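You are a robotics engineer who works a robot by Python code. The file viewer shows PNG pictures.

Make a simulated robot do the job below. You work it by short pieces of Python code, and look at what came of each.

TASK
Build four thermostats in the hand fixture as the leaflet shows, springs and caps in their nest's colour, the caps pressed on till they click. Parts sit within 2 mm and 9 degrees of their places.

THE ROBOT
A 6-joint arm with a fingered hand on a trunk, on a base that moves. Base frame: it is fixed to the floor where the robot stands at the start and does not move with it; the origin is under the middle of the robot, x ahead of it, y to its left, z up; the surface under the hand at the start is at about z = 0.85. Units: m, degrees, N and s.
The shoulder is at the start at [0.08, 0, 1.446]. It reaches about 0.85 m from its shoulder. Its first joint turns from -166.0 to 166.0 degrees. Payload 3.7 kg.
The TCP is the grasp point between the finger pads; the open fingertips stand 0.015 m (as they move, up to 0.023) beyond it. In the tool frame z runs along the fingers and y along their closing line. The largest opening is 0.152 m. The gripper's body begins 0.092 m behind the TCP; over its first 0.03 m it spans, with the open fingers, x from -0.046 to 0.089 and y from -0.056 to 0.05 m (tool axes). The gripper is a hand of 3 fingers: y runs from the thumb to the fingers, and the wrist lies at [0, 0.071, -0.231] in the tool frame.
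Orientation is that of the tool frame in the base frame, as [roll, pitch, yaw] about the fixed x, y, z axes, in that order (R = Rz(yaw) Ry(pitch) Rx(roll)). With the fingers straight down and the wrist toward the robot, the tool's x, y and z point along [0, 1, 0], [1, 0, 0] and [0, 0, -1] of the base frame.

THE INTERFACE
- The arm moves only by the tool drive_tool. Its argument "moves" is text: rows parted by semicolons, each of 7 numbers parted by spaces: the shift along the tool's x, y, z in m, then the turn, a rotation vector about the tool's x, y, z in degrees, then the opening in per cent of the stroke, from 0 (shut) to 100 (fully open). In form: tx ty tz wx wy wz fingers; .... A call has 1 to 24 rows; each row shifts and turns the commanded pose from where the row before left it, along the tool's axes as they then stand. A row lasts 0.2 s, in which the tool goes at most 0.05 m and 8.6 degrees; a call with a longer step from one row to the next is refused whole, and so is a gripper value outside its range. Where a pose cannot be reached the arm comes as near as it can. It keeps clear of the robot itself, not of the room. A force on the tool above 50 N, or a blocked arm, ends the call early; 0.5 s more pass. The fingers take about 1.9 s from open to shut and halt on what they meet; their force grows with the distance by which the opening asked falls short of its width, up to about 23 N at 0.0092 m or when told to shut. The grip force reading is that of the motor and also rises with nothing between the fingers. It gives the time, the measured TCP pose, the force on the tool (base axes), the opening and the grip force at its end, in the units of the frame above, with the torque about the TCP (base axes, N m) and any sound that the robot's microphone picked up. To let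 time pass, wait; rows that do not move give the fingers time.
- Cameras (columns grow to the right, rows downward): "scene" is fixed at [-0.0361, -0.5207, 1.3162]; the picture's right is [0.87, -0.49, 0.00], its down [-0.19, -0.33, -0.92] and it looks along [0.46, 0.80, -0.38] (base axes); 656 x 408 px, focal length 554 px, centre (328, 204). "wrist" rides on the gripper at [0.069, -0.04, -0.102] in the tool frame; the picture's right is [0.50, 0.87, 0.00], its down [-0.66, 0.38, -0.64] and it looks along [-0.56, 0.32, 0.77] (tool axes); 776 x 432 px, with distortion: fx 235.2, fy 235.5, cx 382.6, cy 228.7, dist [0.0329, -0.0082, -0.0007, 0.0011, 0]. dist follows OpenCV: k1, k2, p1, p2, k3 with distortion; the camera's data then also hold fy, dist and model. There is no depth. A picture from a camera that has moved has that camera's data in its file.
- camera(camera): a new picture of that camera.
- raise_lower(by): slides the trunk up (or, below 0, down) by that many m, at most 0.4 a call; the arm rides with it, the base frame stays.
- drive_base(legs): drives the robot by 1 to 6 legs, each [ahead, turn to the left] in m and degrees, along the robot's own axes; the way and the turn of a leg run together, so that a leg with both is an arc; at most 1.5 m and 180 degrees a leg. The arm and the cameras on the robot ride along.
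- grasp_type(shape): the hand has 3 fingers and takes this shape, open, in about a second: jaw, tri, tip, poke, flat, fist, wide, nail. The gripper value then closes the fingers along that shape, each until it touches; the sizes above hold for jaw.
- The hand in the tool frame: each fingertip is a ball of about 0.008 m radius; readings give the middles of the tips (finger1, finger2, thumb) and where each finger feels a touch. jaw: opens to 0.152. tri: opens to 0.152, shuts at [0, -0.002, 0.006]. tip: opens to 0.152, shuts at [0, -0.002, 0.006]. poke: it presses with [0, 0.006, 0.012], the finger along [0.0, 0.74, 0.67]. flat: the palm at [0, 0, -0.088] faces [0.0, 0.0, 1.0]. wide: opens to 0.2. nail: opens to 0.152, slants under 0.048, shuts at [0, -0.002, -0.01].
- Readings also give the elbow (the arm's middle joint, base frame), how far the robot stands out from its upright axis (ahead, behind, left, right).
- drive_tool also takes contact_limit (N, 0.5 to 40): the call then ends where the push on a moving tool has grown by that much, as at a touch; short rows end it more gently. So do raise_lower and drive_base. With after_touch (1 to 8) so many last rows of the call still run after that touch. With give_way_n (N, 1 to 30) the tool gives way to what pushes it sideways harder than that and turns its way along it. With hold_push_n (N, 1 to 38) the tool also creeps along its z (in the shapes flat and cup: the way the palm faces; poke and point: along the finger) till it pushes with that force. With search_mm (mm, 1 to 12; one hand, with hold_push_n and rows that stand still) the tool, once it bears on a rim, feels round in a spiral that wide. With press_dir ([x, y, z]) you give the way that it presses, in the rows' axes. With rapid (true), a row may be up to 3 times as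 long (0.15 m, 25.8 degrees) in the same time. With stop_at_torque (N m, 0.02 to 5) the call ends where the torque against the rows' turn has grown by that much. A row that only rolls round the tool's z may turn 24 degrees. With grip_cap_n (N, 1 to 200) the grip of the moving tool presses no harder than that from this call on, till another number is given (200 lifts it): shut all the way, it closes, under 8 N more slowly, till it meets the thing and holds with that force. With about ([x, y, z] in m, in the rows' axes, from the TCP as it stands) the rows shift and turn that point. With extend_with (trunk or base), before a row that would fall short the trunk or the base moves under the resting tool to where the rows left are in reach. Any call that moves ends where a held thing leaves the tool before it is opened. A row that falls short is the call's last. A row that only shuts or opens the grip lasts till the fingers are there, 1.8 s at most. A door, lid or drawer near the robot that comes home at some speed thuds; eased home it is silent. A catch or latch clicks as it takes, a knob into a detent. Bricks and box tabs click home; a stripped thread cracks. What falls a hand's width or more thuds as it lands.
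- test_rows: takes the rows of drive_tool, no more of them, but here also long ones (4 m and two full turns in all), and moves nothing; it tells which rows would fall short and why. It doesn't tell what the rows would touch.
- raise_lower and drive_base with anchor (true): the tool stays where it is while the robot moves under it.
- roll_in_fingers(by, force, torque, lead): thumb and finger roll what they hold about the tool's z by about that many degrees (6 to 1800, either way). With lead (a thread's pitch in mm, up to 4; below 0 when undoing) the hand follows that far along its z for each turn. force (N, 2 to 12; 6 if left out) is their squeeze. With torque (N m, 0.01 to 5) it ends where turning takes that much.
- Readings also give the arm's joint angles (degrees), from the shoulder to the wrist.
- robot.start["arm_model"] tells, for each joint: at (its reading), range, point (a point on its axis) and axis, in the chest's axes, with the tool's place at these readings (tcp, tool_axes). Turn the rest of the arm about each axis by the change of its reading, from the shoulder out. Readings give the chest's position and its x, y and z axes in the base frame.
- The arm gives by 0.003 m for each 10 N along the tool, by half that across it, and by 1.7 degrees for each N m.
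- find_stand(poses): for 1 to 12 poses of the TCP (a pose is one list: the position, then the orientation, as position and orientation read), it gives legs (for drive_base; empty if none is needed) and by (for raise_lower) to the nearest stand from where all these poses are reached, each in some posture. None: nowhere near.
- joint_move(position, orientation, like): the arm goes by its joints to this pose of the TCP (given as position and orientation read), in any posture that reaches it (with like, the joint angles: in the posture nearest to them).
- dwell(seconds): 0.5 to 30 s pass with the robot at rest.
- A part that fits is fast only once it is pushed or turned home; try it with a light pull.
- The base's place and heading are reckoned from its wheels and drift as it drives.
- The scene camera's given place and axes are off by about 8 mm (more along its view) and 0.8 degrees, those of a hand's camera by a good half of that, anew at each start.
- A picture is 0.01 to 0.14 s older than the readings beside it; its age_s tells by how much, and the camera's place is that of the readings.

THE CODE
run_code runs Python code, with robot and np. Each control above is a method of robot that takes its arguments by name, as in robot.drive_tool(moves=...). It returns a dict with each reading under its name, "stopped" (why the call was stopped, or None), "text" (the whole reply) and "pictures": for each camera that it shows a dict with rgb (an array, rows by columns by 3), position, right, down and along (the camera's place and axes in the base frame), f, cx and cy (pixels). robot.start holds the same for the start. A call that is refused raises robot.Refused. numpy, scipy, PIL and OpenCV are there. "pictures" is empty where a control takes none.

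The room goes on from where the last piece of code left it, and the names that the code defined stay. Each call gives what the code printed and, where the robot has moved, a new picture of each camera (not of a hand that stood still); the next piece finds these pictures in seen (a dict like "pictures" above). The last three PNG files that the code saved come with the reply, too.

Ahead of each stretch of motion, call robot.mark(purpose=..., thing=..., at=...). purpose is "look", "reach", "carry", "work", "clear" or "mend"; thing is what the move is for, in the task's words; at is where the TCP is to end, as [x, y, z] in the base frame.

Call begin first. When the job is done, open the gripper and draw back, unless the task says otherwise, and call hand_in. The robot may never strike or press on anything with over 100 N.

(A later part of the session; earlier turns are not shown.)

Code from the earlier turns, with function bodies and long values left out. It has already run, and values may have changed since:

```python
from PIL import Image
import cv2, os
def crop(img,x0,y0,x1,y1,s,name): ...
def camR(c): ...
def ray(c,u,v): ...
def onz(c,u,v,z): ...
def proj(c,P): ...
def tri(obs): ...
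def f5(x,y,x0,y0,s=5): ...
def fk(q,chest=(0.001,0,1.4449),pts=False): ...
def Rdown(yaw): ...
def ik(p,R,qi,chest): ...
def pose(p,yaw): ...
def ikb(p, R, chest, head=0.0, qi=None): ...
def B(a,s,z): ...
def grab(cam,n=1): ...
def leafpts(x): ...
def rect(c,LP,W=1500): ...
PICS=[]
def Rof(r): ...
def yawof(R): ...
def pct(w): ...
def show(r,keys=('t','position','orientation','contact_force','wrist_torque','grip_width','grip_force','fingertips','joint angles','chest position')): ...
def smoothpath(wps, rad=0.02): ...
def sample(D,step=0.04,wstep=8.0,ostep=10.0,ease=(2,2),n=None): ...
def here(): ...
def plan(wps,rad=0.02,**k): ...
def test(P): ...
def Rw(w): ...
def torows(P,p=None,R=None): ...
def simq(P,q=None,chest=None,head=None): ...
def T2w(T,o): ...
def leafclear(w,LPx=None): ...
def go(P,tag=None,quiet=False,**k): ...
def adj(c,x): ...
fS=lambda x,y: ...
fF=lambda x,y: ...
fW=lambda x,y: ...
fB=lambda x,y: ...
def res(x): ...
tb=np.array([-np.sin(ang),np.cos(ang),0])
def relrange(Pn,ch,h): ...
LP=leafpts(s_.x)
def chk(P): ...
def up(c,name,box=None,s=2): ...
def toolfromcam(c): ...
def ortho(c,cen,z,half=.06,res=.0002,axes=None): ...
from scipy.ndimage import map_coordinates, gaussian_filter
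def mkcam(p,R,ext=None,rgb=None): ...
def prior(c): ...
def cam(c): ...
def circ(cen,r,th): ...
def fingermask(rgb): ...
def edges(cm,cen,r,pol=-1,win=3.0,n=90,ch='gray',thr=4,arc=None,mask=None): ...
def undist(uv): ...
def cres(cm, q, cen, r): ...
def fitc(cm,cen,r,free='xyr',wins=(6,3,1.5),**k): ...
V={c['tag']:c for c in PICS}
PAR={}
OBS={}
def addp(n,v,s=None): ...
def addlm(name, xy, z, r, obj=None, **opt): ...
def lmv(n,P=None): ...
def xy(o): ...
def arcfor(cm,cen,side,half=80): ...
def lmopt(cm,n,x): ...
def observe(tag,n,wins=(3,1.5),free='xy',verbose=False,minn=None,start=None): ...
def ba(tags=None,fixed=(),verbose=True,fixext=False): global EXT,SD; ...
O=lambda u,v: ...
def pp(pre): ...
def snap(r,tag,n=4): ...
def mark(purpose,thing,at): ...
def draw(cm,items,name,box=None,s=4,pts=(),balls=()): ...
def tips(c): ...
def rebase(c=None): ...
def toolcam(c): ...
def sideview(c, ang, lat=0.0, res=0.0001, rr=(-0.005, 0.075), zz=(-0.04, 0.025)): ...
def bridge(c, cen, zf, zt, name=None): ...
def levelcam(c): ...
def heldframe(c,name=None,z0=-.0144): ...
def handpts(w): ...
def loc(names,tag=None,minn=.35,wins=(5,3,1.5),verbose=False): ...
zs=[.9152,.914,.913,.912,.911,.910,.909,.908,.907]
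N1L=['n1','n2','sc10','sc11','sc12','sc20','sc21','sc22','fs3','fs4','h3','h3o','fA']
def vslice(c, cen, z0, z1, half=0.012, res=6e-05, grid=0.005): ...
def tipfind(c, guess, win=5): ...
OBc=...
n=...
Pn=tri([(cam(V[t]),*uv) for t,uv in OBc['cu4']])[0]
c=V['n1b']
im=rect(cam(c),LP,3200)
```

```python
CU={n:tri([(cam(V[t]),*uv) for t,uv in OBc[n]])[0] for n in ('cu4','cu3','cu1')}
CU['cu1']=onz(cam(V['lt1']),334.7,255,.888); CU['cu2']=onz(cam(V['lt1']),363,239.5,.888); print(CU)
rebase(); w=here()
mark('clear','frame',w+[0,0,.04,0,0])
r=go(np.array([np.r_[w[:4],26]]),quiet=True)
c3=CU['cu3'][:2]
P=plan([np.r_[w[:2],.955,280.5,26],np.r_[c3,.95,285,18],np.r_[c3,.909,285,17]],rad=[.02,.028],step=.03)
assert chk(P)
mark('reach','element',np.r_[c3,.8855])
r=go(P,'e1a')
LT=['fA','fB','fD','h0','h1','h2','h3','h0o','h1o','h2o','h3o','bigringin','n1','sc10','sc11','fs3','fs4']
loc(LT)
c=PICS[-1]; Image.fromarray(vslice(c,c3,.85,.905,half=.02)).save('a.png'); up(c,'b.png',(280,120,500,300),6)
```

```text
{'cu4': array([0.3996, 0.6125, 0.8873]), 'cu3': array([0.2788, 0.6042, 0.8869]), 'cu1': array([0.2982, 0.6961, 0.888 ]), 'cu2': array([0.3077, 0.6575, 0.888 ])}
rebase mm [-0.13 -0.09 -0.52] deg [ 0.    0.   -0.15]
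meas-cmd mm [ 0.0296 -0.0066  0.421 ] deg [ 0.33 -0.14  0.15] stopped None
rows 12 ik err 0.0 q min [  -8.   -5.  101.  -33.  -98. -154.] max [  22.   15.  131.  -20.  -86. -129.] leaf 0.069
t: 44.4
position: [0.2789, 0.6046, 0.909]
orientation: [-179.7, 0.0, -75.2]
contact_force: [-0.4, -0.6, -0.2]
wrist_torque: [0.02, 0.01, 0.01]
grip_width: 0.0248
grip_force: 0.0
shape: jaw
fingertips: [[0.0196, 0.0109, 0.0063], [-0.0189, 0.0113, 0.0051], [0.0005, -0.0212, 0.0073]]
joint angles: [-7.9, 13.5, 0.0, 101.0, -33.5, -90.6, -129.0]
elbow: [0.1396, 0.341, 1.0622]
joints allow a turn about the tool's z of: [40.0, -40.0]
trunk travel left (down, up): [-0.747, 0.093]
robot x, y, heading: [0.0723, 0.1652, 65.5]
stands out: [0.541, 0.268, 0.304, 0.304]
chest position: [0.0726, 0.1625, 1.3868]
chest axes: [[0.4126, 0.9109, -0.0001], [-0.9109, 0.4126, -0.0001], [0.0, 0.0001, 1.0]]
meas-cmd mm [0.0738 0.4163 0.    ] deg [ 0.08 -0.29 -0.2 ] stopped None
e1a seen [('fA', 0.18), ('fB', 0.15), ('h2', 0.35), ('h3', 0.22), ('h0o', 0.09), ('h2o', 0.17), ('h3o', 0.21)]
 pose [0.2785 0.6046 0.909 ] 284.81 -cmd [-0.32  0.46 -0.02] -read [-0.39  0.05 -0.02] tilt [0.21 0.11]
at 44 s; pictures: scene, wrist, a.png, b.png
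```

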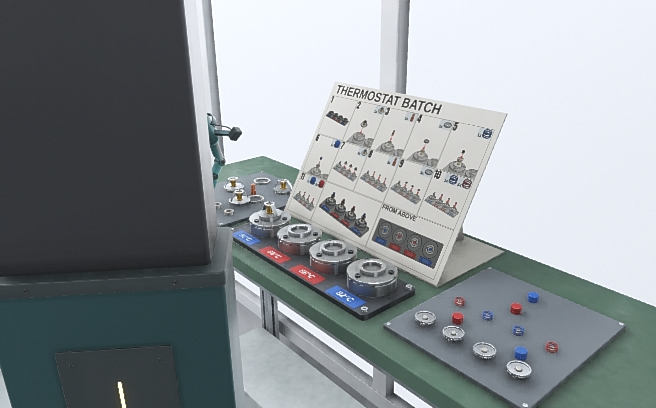

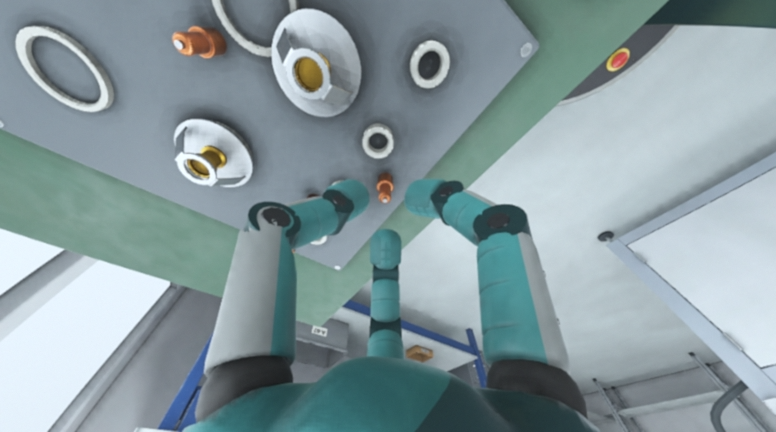

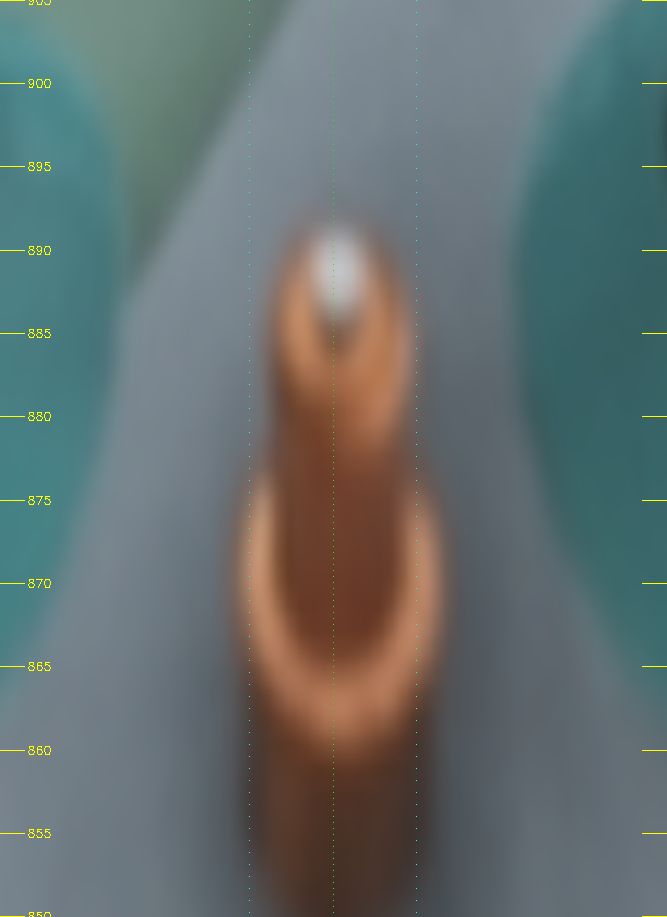

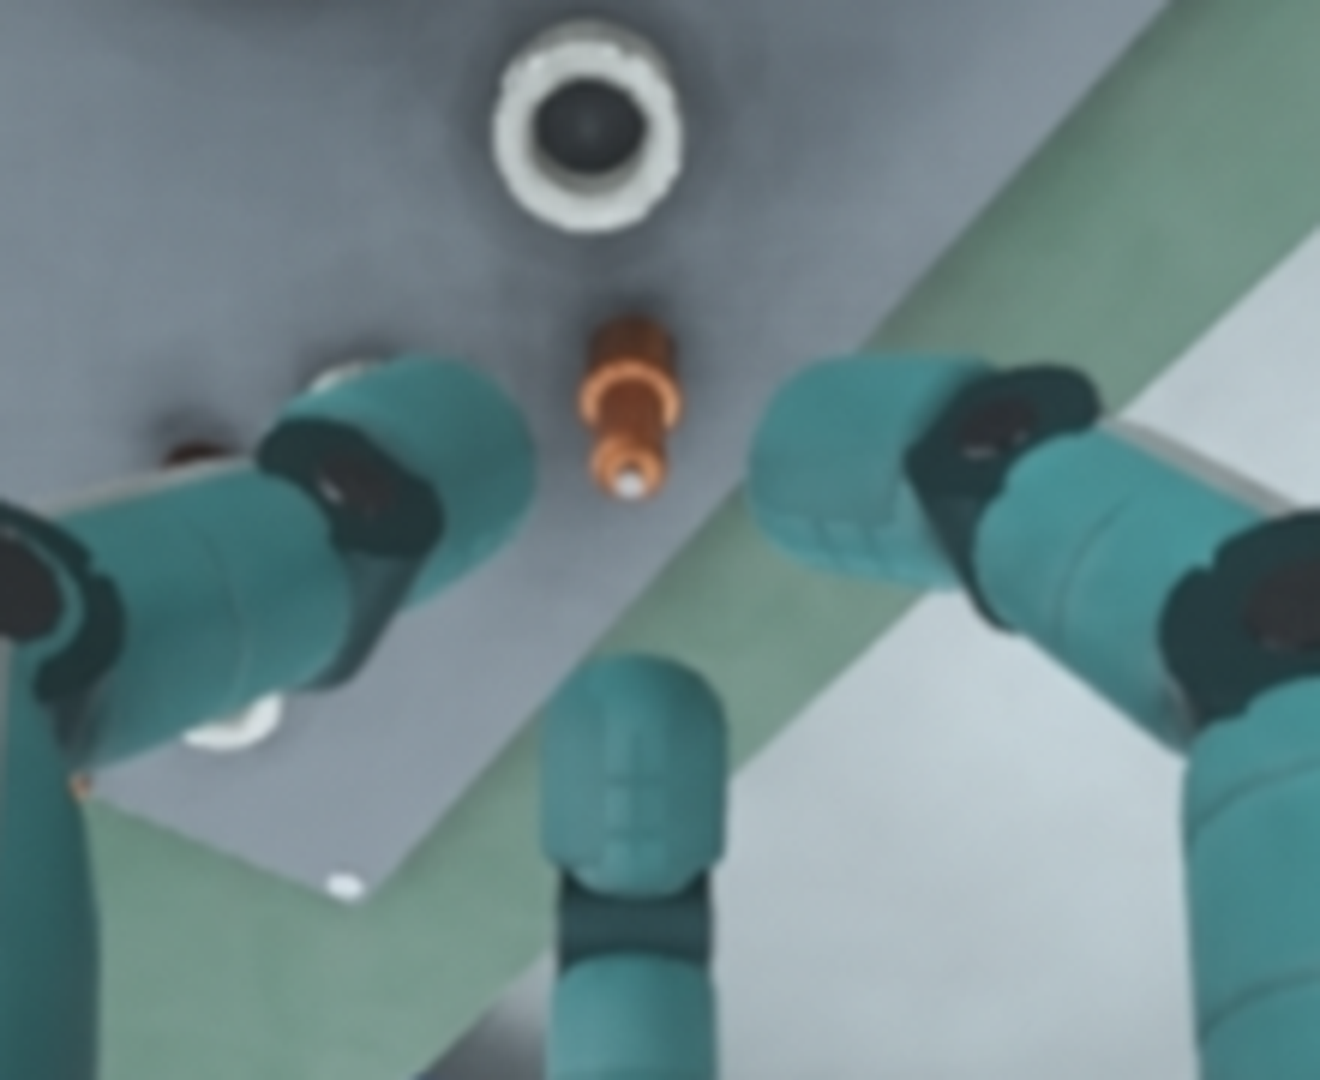

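```python
import inspect
_edges0=edges
def chan(rgb,ch):
    rgb=rgb.astype(float)
    return {'gray':lambda:rgb.mean(2),'red':lambda:rgb[...,0]-rgb[...,1:].mean(2),'blue':lambda:rgb[...,2]-rgb[...,:2].mean(2),'brass':lambda:rgb[...,0]-rgb[...,2],'B':lambda:rgb[...,2],'R':lambda:rgb[...,0],'G':lambda:rgb[...,1]}[ch]()
_FM={}
def edges(cm,cen,r,pol=-1,win=3.0,n=90,ch='gray',thr=4,arc=None,mask=None):
    key=id(cm['rgb'])
    if key not in _FM: _FM[key]=(cm['rgb'],fingermask(cm['rgb']),{})
    if ch not in _FM[key][2]:
        from scipy.ndimage import spline_filter
        _FM[key][2][ch]=spline_filter(chan(cm['rgb'],ch),3).astype(np.float32)
    g=_FM[key][2][ch]; m=_FM[key][1] if mask is None else mask
    th=np.linspace(0,2*np.pi,n,endpoint=False) if arc is None else np.radians(np.linspace(arc[0],arc[1],n))
    p=proj(cm,circ(cen,r,th)); t=proj(cm,circ(cen,r,th+1e-3))-p; nr=np.stack([t[:,1],-t[:,0]],1); nr/=np.linalg.norm(nr,axis=1)[:,None]
    o=proj(cm,circ(cen,r*1.01,th))-p; nr*=np.sign((nr*o).sum(1))[:,None]
    s=np.arange(-win-1,win+1.01,.125); Q=p[:,None]+s[None,:,None]*nr[:,None]
    v=map_coordinates(g,[Q[...,1],Q[...,0]],order=3,mode='nearest',prefilter=False); d=(v[:,8:]-v[:,:-8]); sm=s[4:-4]
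    d=np.abs(d) if pol==0 else d*pol; out=[]; H,W=g.shape
    for i in range(n):
        k=int(np.argmax(d[i]))
        if k<2 or k>len(sm)-3 or d[i,k]<thr: continue
        a,b,cc=d[i,k-1:k+2]; e=p[i]+(sm[k]+.125*.5*(a-cc)/(a-2*b+cc-1e-9))*nr[i]
        if not(2<e[0]<W-3 and 2<e[1]<H-3) or m[int(e[1]),int(e[0])]: continue
        out.append(e)
    return np.array(out).reshape(-1,2)
for n in CU:
    addlm(n+'p',CU[n][:2],('z.pin',.888),('r.pin',.0017),obj=n,ch='B',n=16,thr=8)
    addlm(n+'s',CU[n][:2],('z.sh',.8705),('r.sh',.0059),obj=n,ch='brass',n=30,thr=8,side='near',half=105)
for t,l in dict(e1a=['cu3','cu4'],fC4=['cu3','cu4'],fC7=['cu3','cu4'],lt1=['cu1','cu2','cu3','cu4'],fC1=['cu1'],fC2=['cu1','cu3']).items():
    for n in l:
        observe(t,n+'p',wins=(2,1.2),minn=.6); observe(t,n+'s',wins=(2,1.2),minn=.6)
ba(verbose=False); pp(['cu','z.pin','r.pin','z.sh','r.sh'])
print([(k,round(float(np.sqrt(np.mean(cres(cam(V[k[0]]),v[0],lmv(k[1])[:3],lmv(k[1])[3])**2))),2)) for k,v in OBS.items() if k[1].startswith('cu')])
rebase()
def tooly(yaw): return np.array([np.cos(np.radians(yaw-90)),np.sin(np.radians(yaw-90))])
g=xy('cu3')-.0008*tooly(285)
P=plan([np.r_[g,.900,285,16],np.r_[g,.8858,285,13]],rad=.003,step=.008,ease=(1,2))
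r=go(P,'e1b',quiet=True); loc(LT+['cu3p','cu3s','cu4p','cu4s']); print('off mm',(xy('cu3')-PICS[-1]['pose'][0][:2])*1e3, r['fingertips'])
up(PICS[-1],'a.png',(320,160,450,270),9)
```

```text
cu4.x 400.18±0.35; cu4.y 612.77±0.31; z.pin 888.20±0.30; r.pin 1.60±0.02; z.sh 870.15±0.31; r.sh 6.01±0.03; cu3.x 279.07±0.37; cu3.y 604.63±0.31; cu1.x 298.05±0.42; cu1.y 697.15±0.34; cu2.x 306.39±0.41; cu2.y 658.86±0.34
[(('e1a', 'cu3p'), 0.22), (('e1a', 'cu3s'), 0.23), (('e1a', 'cu4p'), 0.24), (('e1a', 'cu4s'), 0.34), (('fC4', 'cu3p'), 0.22), (('fC4', 'cu4p'), 0.18), (('fC4', 'cu4s'), 0.35), (('fC7', 'cu3p'), 0.21), (('fC7', 'cu3s'), 0.29), (('fC7', 'cu4p'), 0.17), (('fC7', 'cu4s'), 0.23), (('lt1', 'cu1p'), 0.3), (('lt1', 'cu1s'), 0.32), (('lt1', 'cu2p'), 0.25), (('lt1', 'cu2s'), 0.27), (('lt1', 'cu3s'), 0.38), (('lt1', 'cu4p'), 0.19), (('lt1', 'cu4s'), 0.28), (('fC1', 'cu1p'), 0.25), (('fC1', 'cu1s'), 0.39), (('fC2', 'cu1p'), 0.35), (('fC2', 'cu1s'), 0.31), (('fC2', 'cu3p'), 0.31)]
rebase mm [-0.36  0.46  0.07] deg [ 0.12 -0.18 -0.19]
meas-cmd mm [0.6594 0.3592 0.6   ] deg [ 0.1  -0.39 -0.2 ] stopped None
e1b seen [('fA', 0.2), ('fB', 0.17), ('h0', 0.28), ('h2', 0.39), ('h3', 0.23), ('h0o', 0.13), ('h2o', 0.24), ('h3o', 0.28), ('cu3s', 0.34), ('cu4p', 0.2), ('cu4s', 0.38)]
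 pose [0.2808 0.6053 0.8864] 284.79 -cmd [0.93 0.42 0.6 ] -read [ 0.27  0.06 -0.  ] tilt [0.2  0.16]
off mm [-1.4399 -0.4568] [[0.0159, 0.009, 0.006], [-0.016, 0.0092, 0.0062], [0.0, -0.0179, 0.0074]]
at 46 s; pictures: scene, wrist, a.png
```

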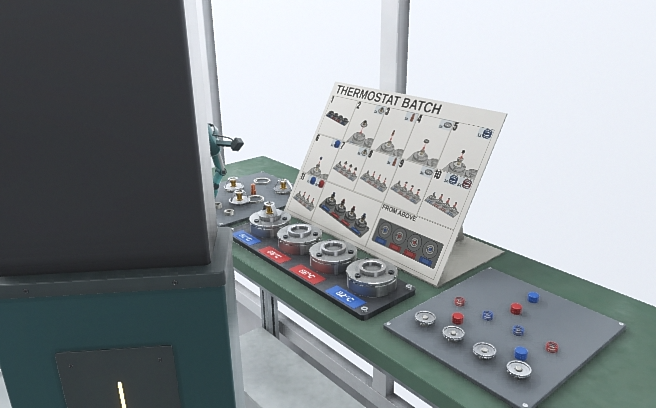

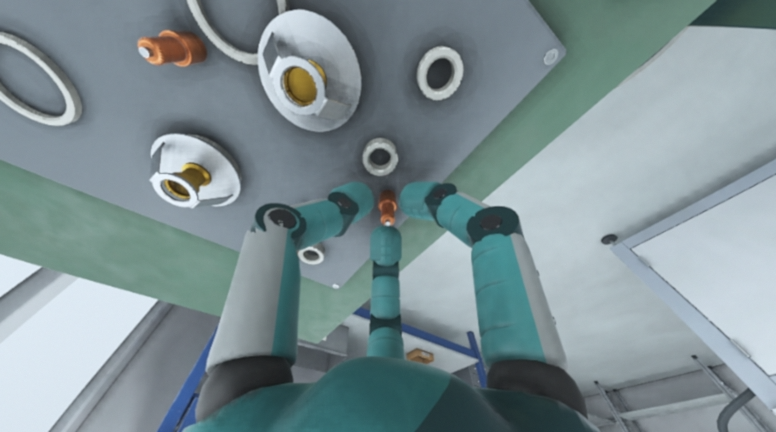

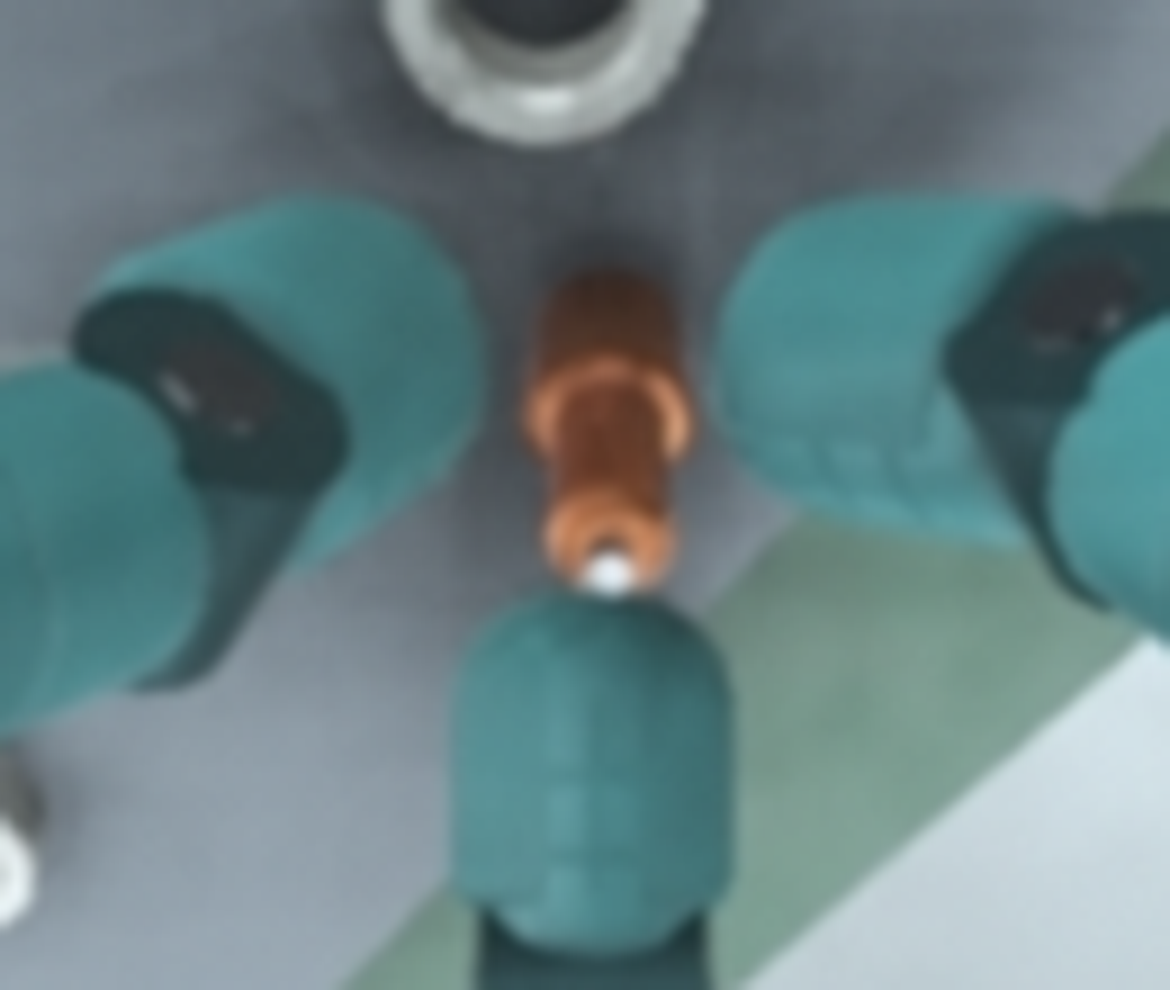

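```python
rebase(); g=xy('cu3')-.0010*tooly(285)
r=go(np.array([np.r_[g,.886,285,10],np.r_[g,.886,285,0]]),'e1c',grip_cap_n=7.5)
def heldel(c,zb,name=None):
    cm=levelcam(c)
    out=[]
    for z,rr,o in [(zb+.0291,.0016,dict(ch='B',n=16,thr=8)),(zb+.011,.006,dict(ch='brass',n=30,thr=6,arc=arcfor(cm,[0,0],'near',105))),(zb,.0056,dict(ch='brass',n=24,thr=4,arc=arcfor(cm,[0,0],'near',80)))]:
        x,E,e=fitc(cm,np.array([0,0,z]),rr,free='xy',wins=(4,2,1.2),**o); out.append((x,E))
        print('  ',None if x is None else (x*1e3).round(2),len(E),round(e,2))
    if name: draw(cm,[x for x,E in out if x is not None],name,(335,165,435,255),12,pts=[E for x,E in out])
    return out
heldel(V['e1b'],.8591-V['e1b']['pose'][0][2]); o=heldel(PICS[-1],.8591-.886,'a.png')
```

```text
rebase mm [0.93 0.42 0.6 ] deg [ 0.16 -0.2  -0.21]
t: 46.9
position: [0.2796, 0.6042, 0.8866]
orientation: [180.0, -0.3, -74.7]
contact_force: [-0.1, 0.1, -0.4]
wrist_torque: [-0.01, 0.02, 0.0]
grip_width: 0.0049
grip_force: 7.5
shape: jaw
fingertips: [[0.0096, 0.0046, 0.0056], [-0.0084, 0.0054, 0.0063], [0.0003, -0.01, 0.0057]]
touch: [[0.0037, 0.0029, 0.0059], [-0.0044, 0.0023, 0.006], [0.0, -0.0035, 0.0061]]
joint angles: [-7.6, 12.7, 0.0, 96.9, -33.1, -86.5, -127.1]
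elbow: [0.1372, 0.3394, 1.0614]
joints allow a turn about the tool's z of: [50.0, -40.0]
trunk travel left (down, up): [-0.747, 0.093]
robot x, y, heading: [0.0723, 0.1652, 65.5]
stands out: [0.542, 0.268, 0.304, 0.304]
chest position: [0.0727, 0.1625, 1.3868]
chest axes: [[0.4126, 0.9109, -0.0001], [-0.9109, 0.4126, 0.0], [0.0, 0.0001, 1.0]]
meas-cmd mm [-0.6975 -0.8627  0.6   ] deg [-0.29 -0.08  0.3 ] stopped None
   None 7 9
   [ -1.84  -0.16 -16.3    6.  ] 24 0.15
   [ -1.41  -0.52 -27.3    5.6 ] 24 0.22
   None 7 9
   None 0 9
   None 7 9
at 47 s; pictures: scene, wrist, a.png
```

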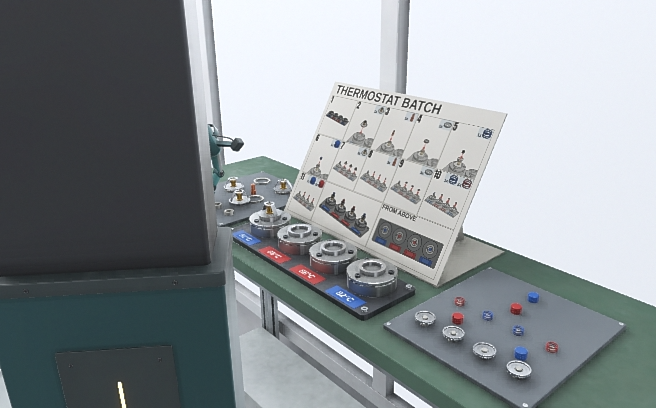

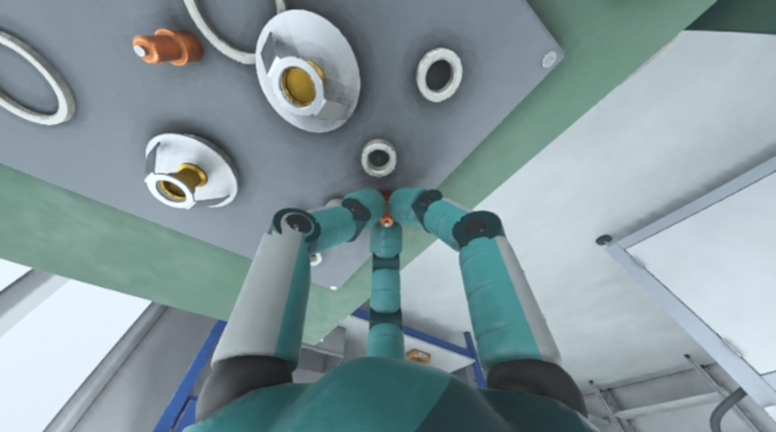

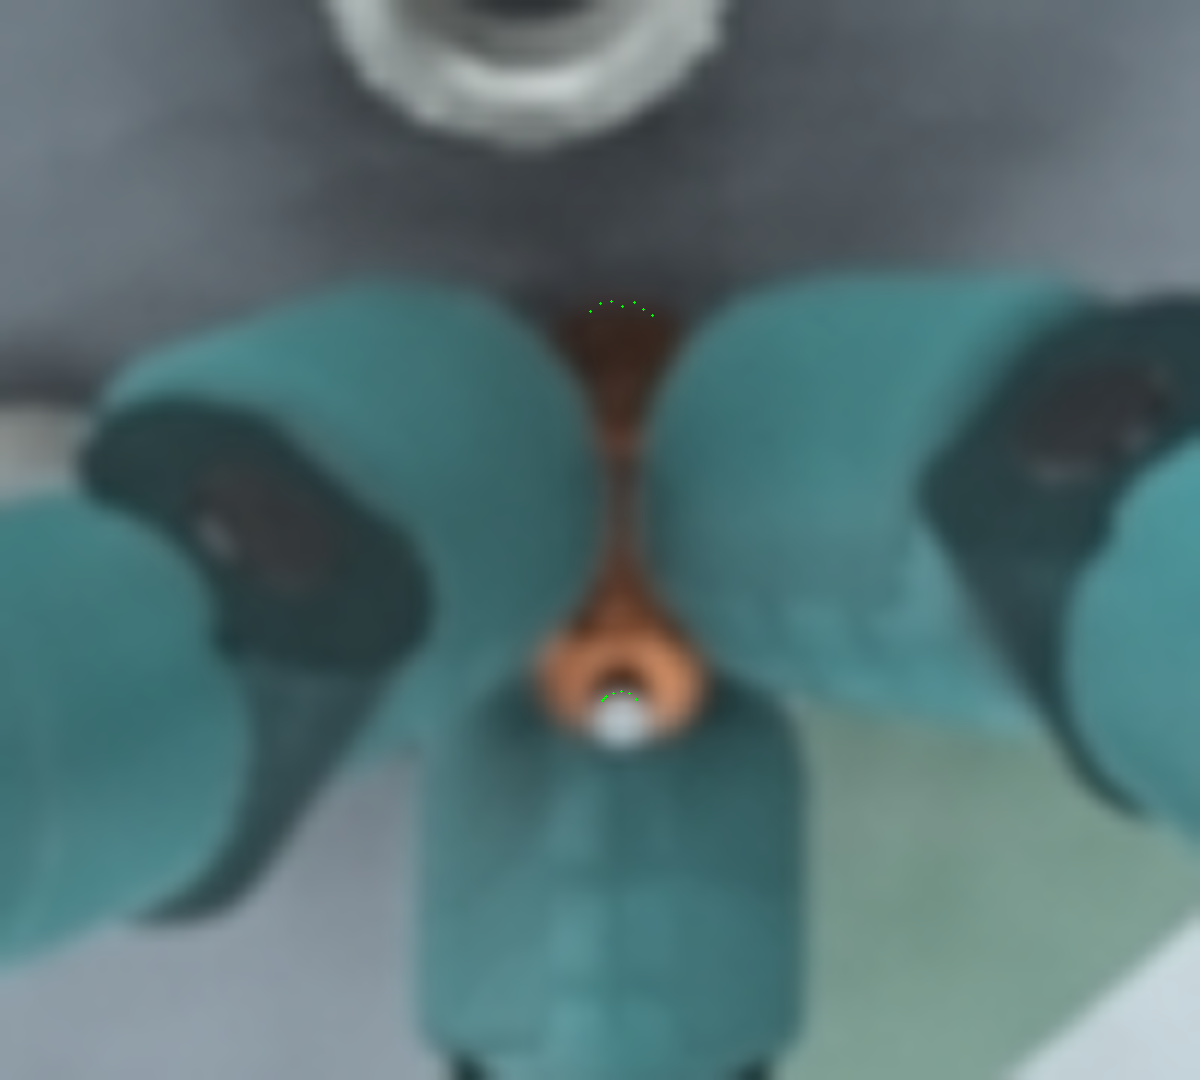

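```python
NOM=np.zeros((432,776),bool)
def heldel(c,zb,name=None):
    cm=levelcam(c); out=[]
    for z,rr,o in [(zb+.0291,.0016,dict(ch='gray',n=16,thr=8)),(zb+.0255,.0038,dict(ch='brass',n=24,thr=8,arc=arcfor(cm,[0,0],'far',100))),(zb,.0056,dict(ch='brass',n=16,thr=3,arc=arcfor(cm,[0,0],'near',40)))]:
        x,E,e=fitc(cm,np.array([0,0,z]),rr,free='xy',wins=(3,2,1.2),mask=NOM,**o); out.append((x,E))
        print('  ',None if x is None else (x*1e3).round(2),len(E),round(e,2))
    if name: draw(cm,[x for x,E in out if x is not None],name,(335,165,435,255),12,pts=[E for x,E in out])
    return out
LT2=['fA','fB','h0','h2','h3','h0o','h2o','h3o','cu4p','cu4s']
loc(LT2); p=PICS[-1]['pose'][0]; print('base off',(xy('cu3')-p[:2])*1e3)
ZB=.8591-p[2]
heldel(V['e1b'],.8591-V['e1b']['pose'][0][2]); o=heldel(PICS[-1],ZB,'a.png')
rebase(); w=here(); n=xy('n1')
P=plan([np.r_[w[:2],.955,285,0],np.r_[n,.968,275,0],np.r_[n,.9485,275,0]],rad=[.035,.018],step=.03)
assert chk(P)
mark('carry','element',np.r_[n,.935])
r=go(P,'e1d')
addlm('F1',n,('z.F',.896),('r.fl',.0235),thr=8,n=90); addlm('F1t',n,('z.Ft',.9162),('r.ftop',.0102),obj='F1',thr=6,n=40)
loc(N1L); o=heldel(PICS[-1],ZB)
draw(cam(PICS[-1]),[lmv('F1'),lmv('F1t')],'b.png',(310,120,460,255),9)
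```

```text
e1c seen [('fA', 0.17), ('fB', 0.14), ('h2', 0.35), ('h3', 0.23), ('h2o', 0.29), ('h3o', 0.2), ('cu4p', 0.24), ('cu4s', 0.3)]
 pose [0.2803 0.6044 0.8855] 285.29 -cmd [ 0.04 -0.62 -0.5 ] -read [ 0.73  0.25 -1.1 ] tilt [-0.03 -0.33]
base off [-0.9735  0.3574]
   [-1.54 -0.37  1.72  1.6 ] 16 0.19
   [-2.33  0.41 -1.88  3.8 ] 21 0.21
   [ -1.31  -0.47 -27.38   5.6 ] 16 0.15
   [-1.23  0.02  2.7   1.6 ] 14 0.22
   [-1.79  0.63 -0.9   3.8 ] 21 0.26
   [ -0.63  -0.16 -26.4    5.6 ] 16 0.22
rebase mm [ 0.04 -0.62 -0.5 ] deg [-0.33  0.03  0.29]
rows 12 ik err 0.0 q min [  -8.   -2.   99.  -33. -100. -151.] max [  21.   15.  132.  -24.  -88. -128.] leaf 0.092
t: 49.7
position: [0.3533, 0.4155, 0.9469]
orientation: [-179.9, 0.2, -85.0]
contact_force: [0.1, 0.0, 0.2]
wrist_torque: [-0.01, 0.02, -0.01]
grip_width: 0.005
grip_force: 7.3
shape: jaw
fingertips: [[0.0096, 0.0046, 0.0056], [-0.0084, 0.0054, 0.0063], [0.0003, -0.01, 0.0057]]
touch: [[0.0032, 0.003, 0.0061], [-0.0043, 0.002, 0.0059], [-0.0003, -0.0042, 0.0059]]
joint angles: [21.5, -2.6, 0.0, 130.4, -23.9, -94.3, -149.9]
elbow: [0.1186, 0.2481, 1.0445]
joints allow a turn about the tool's z of: [40.0, -20.0]
trunk travel left (down, up): [-0.747, 0.093]
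robot x, y, heading: [0.0723, 0.1652, 65.5]
stands out: [0.396, 0.268, 0.304, 0.304]
chest position: [0.0726, 0.1625, 1.3868]
chest axes: [[0.4126, 0.9109, 0.0], [-0.9109, 0.4126, -0.0001], [0.0, 0.0001, 1.0]]
meas-cmd mm [-1.2749 -0.3518 -1.6   ] deg [ 0.21 -0.08 -0.  ] stopped None
e1d seen [('n1', 0.4), ('n2', 0.29), ('sc12', 0.2), ('sc20', 0.29), ('sc21', 0.15), ('fs4', 0.12), ('h3', 0.35), ('h3o', 0.13)]
 pose [0.3539 0.4147 0.9471] 275.05 -cmd [-0.71 -1.13 -1.39] -read [ 0.57 -0.78  0.21] tilt [0.02 0.25]
   [-1.29  0.66  2.7   1.6 ] 14 0.21
   [-1.9   1.33 -0.9   3.8 ] 19 0.21
   None 5 9
at 50 s; pictures: scene, wrist, a.png, b.png
```

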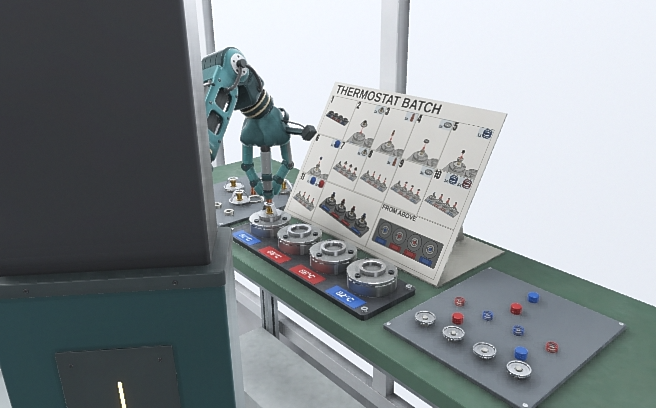

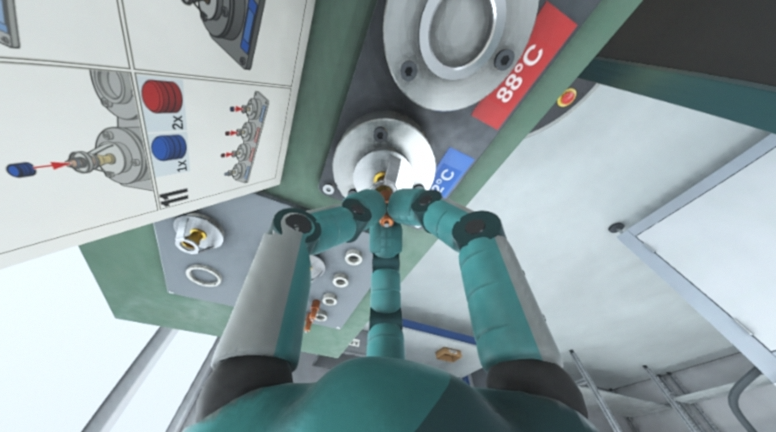

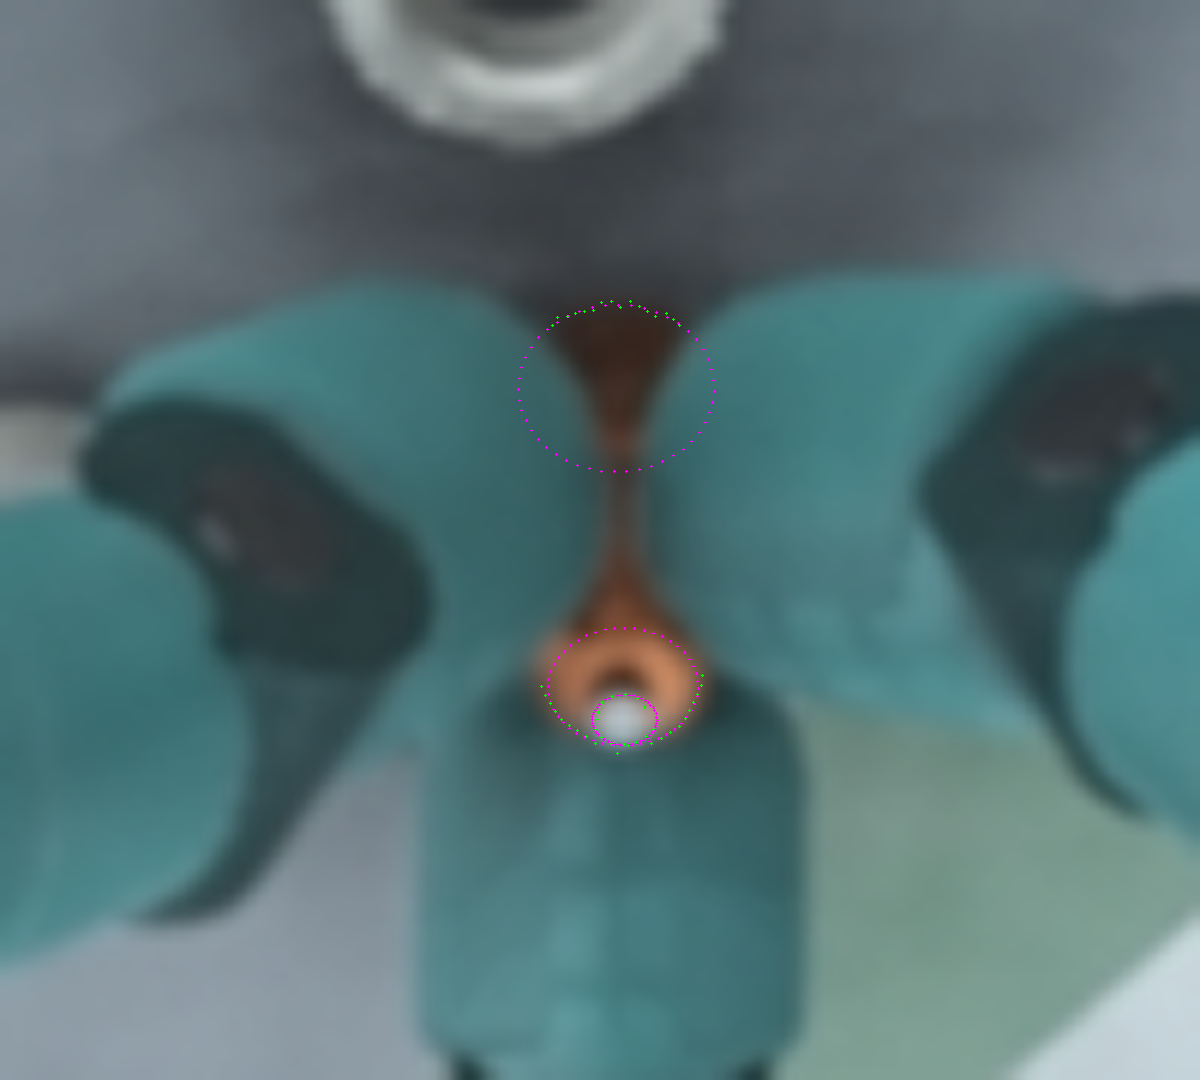

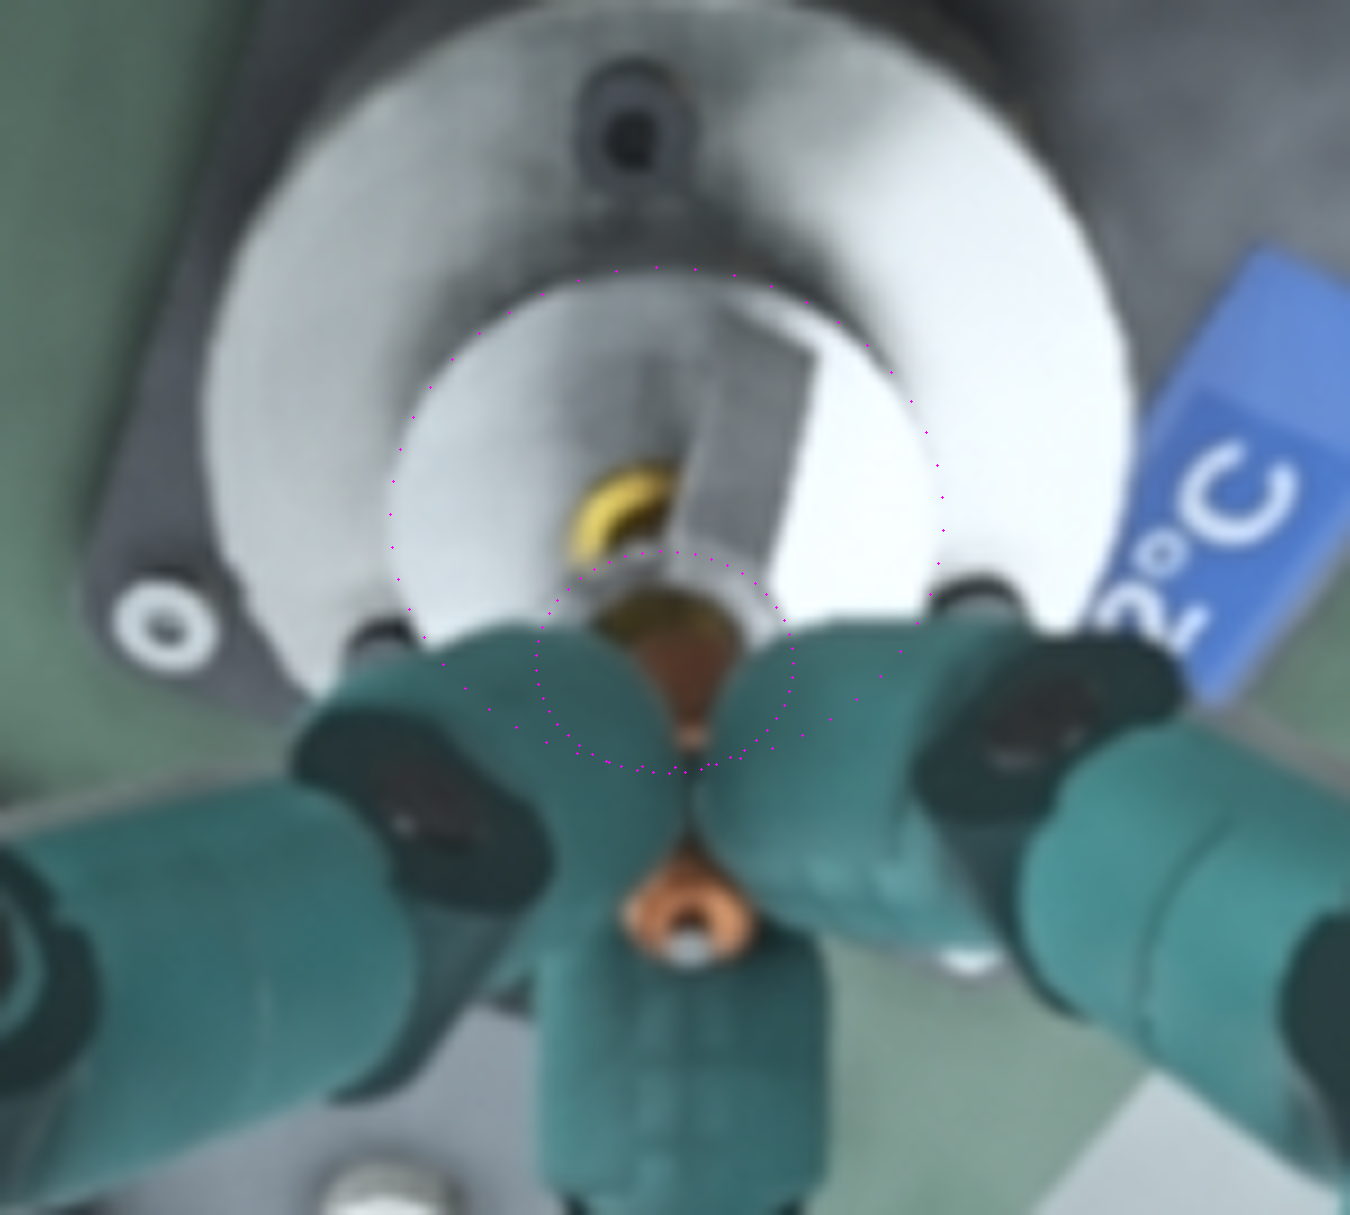

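```python
rebase(); g=xy('n1')-np.array([-.00076,.00035])+[.0001,.0001]
zs=[.9465,.9445,.9425,.941,.9395,.938,.937,.936,.935,.934,.933,.932,.931,.930,.929]
r=go(np.array([np.r_[g,z,275,0] for z in zs]),'e1e',contact_limit=2.5)
loc(N1L); o=heldel(PICS[-1],ZB); print('base z',PICS[-1]['pose'][0][2]+ZB)
draw(cam(PICS[-1]),[lmv('F1'),lmv('F1t')],'b.png',(310,130,460,255),9)
```

```text
rebase mm [-0.71 -1.13 -1.39] deg [ 0.25 -0.02  0.05]
t: 52.7
position: [0.3566, 0.4173, 0.9342]
orientation: [179.8, -0.3, -84.9]
contact_force: [0.4, -0.5, 0.4]
wrist_torque: [-0.01, 0.0, -0.02]
grip_width: 0.0057
grip_force: 7.0
shape: jaw
fingertips: [[0.0096, 0.0046, 0.0056], [-0.0084, 0.0054, 0.0063], [0.0003, -0.01, 0.0057]]
touch: [[0.0026, 0.003, 0.0057], [-0.004, 0.0023, 0.006], [0.0001, -0.0036, 0.0057]]
joint angles: [21.4, -2.8, 0.0, 128.0, -24.0, -92.2, -149.1]
elbow: [0.1201, 0.2455, 1.0432]
joints allow a turn about the tool's z of: [40.0, -20.0]
trunk travel left (down, up): [-0.747, 0.093]
robot x, y, heading: [0.0723, 0.1652, 65.5]
stands out: [0.4, 0.268, 0.304, 0.304]
chest position: [0.0726, 0.1623, 1.3868]
chest axes: [[0.4126, 0.9109, 0.0001], [-0.9109, 0.4126, 0.0], [0.0, -0.0001, 1.0]]
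stopped in row 13: the force on the tool changed by as much as was asked; the commanded pose now lies on the row's line, as far along as the tool got
meas-cmd mm [0. 0. 0.] deg [0. 0. 0.] stopped stopped in row 13: the force on the tool changed by as much as was asked; the commanded pose now lies on the row's line, as far along as the tool got
e1e seen [('n1', 0.29), ('n2', 0.25), ('sc12', 0.15), ('sc20', 0.18), ('sc21', 0.15), ('fs3', 0.07), ('fs4', 0.11), ('h3', 0.32), ('h3o', 0.09)]
 pose [0.3561 0.4163 0.9353] 275.06 -cmd [-0.45 -0.95  1.13] -read [-0.45 -0.95  1.13] tilt [-0.2  -0.24]
   [-1.52  0.42  2.7   1.6 ] 13 0.22
   [-2.    1.29 -0.9   3.8 ] 20 0.23
   None 0 9
base z 0.9089296760822508
at 53 s; pictures: scene, wrist, b.png
```

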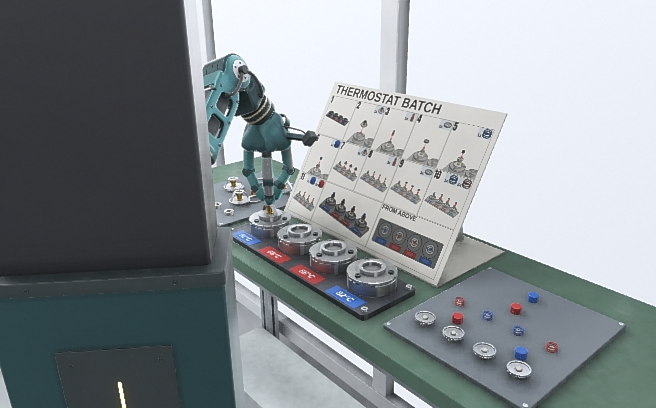

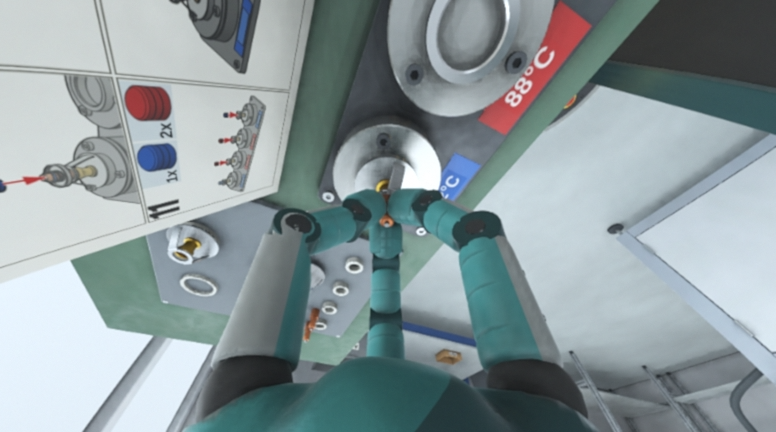

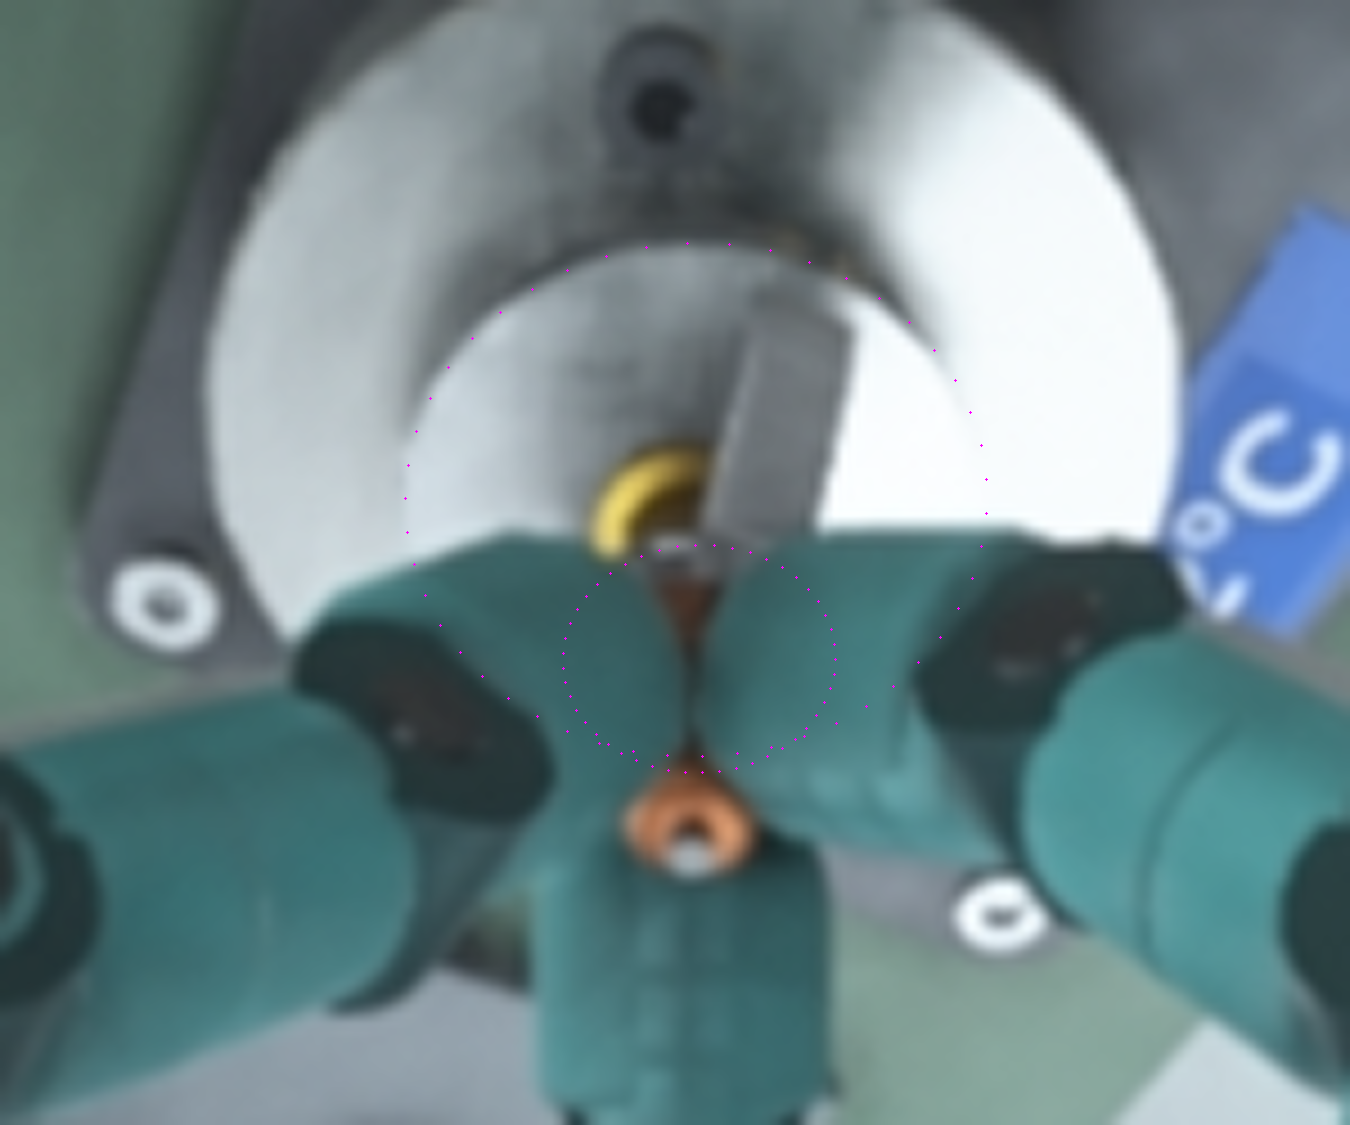

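```python
rebase(); w=here()
mark('clear','element',w+[0,0,.03,0,0])
r=go(np.array([np.r_[w[:4],13]]),quiet=True)
P=plan([np.r_[w[:2],.953,275,24],np.r_[w[:2]-.008*tb[:2],.966,272,36]],rad=.008,step=.012,ease=(1,1))
r=go(P,'e1f',quiet=True)
loc(N1L+['F1'])
addlm('E1p',xy('n1'),('z.E1p',.9374),('r.pin',.0016),obj='E1',ch='B',n=16,thr=8)
addlm('E1s',xy('n1'),('z.E1s',.9194),('r.sh',.006),obj='E1b',ch='brass',n=30,thr=8,side='near',half=105)
c=PICS[-1]; cm=cam(c)
for n in ('E1p','E1s'): print(n,fitc(cm,lmv(n)[:3],lmv(n)[3],free='xy',wins=(3,1.5),**lmopt(cm,n,lmv(n)))[0]-np.r_[xy('n1'),0,0])
Image.fromarray(vslice(c,xy('n1'),.89,.945,half=.03)).save('a.png'); draw(cm,[lmv('F1'),lmv('F1t'),lmv('E1p'),lmv('E1s')],'b.png',(320,130,450,240),10)
```

```text
rebase mm [-0.45 -0.95  1.13] deg [ 0.08  0.03 -0.04]
meas-cmd mm [ 0.451   0.8547 -0.831 ] deg [ 0.21 -0.08  0.04] stopped None
meas-cmd mm [ 0.2932  0.9207 -0.1   ] deg [ 0.1 -0.1 -0.1] stopped None
e1f seen [('n1', 0.36), ('n2', 0.23), ('sc10', 0.18), ('sc12', 0.09), ('sc20', 0.14), ('sc21', 0.16), ('fs3', 0.09), ('h3', 0.26), ('h3o', 0.15), ('fA', 0.4), ('F1', 0.22)]
 pose [0.3577 0.4092 0.9665] 271.98 -cmd [0.14 0.73 0.45] -read [-0.15 -0.19  0.55] tilt [0.07 0.12]
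E1p [0.0002 0.0014 0.9374 0.0016]
E1s [0.0002 0.0011 0.9194 0.006 ]
at 55 s; pictures: scene, wrist, a.png, b.png
```

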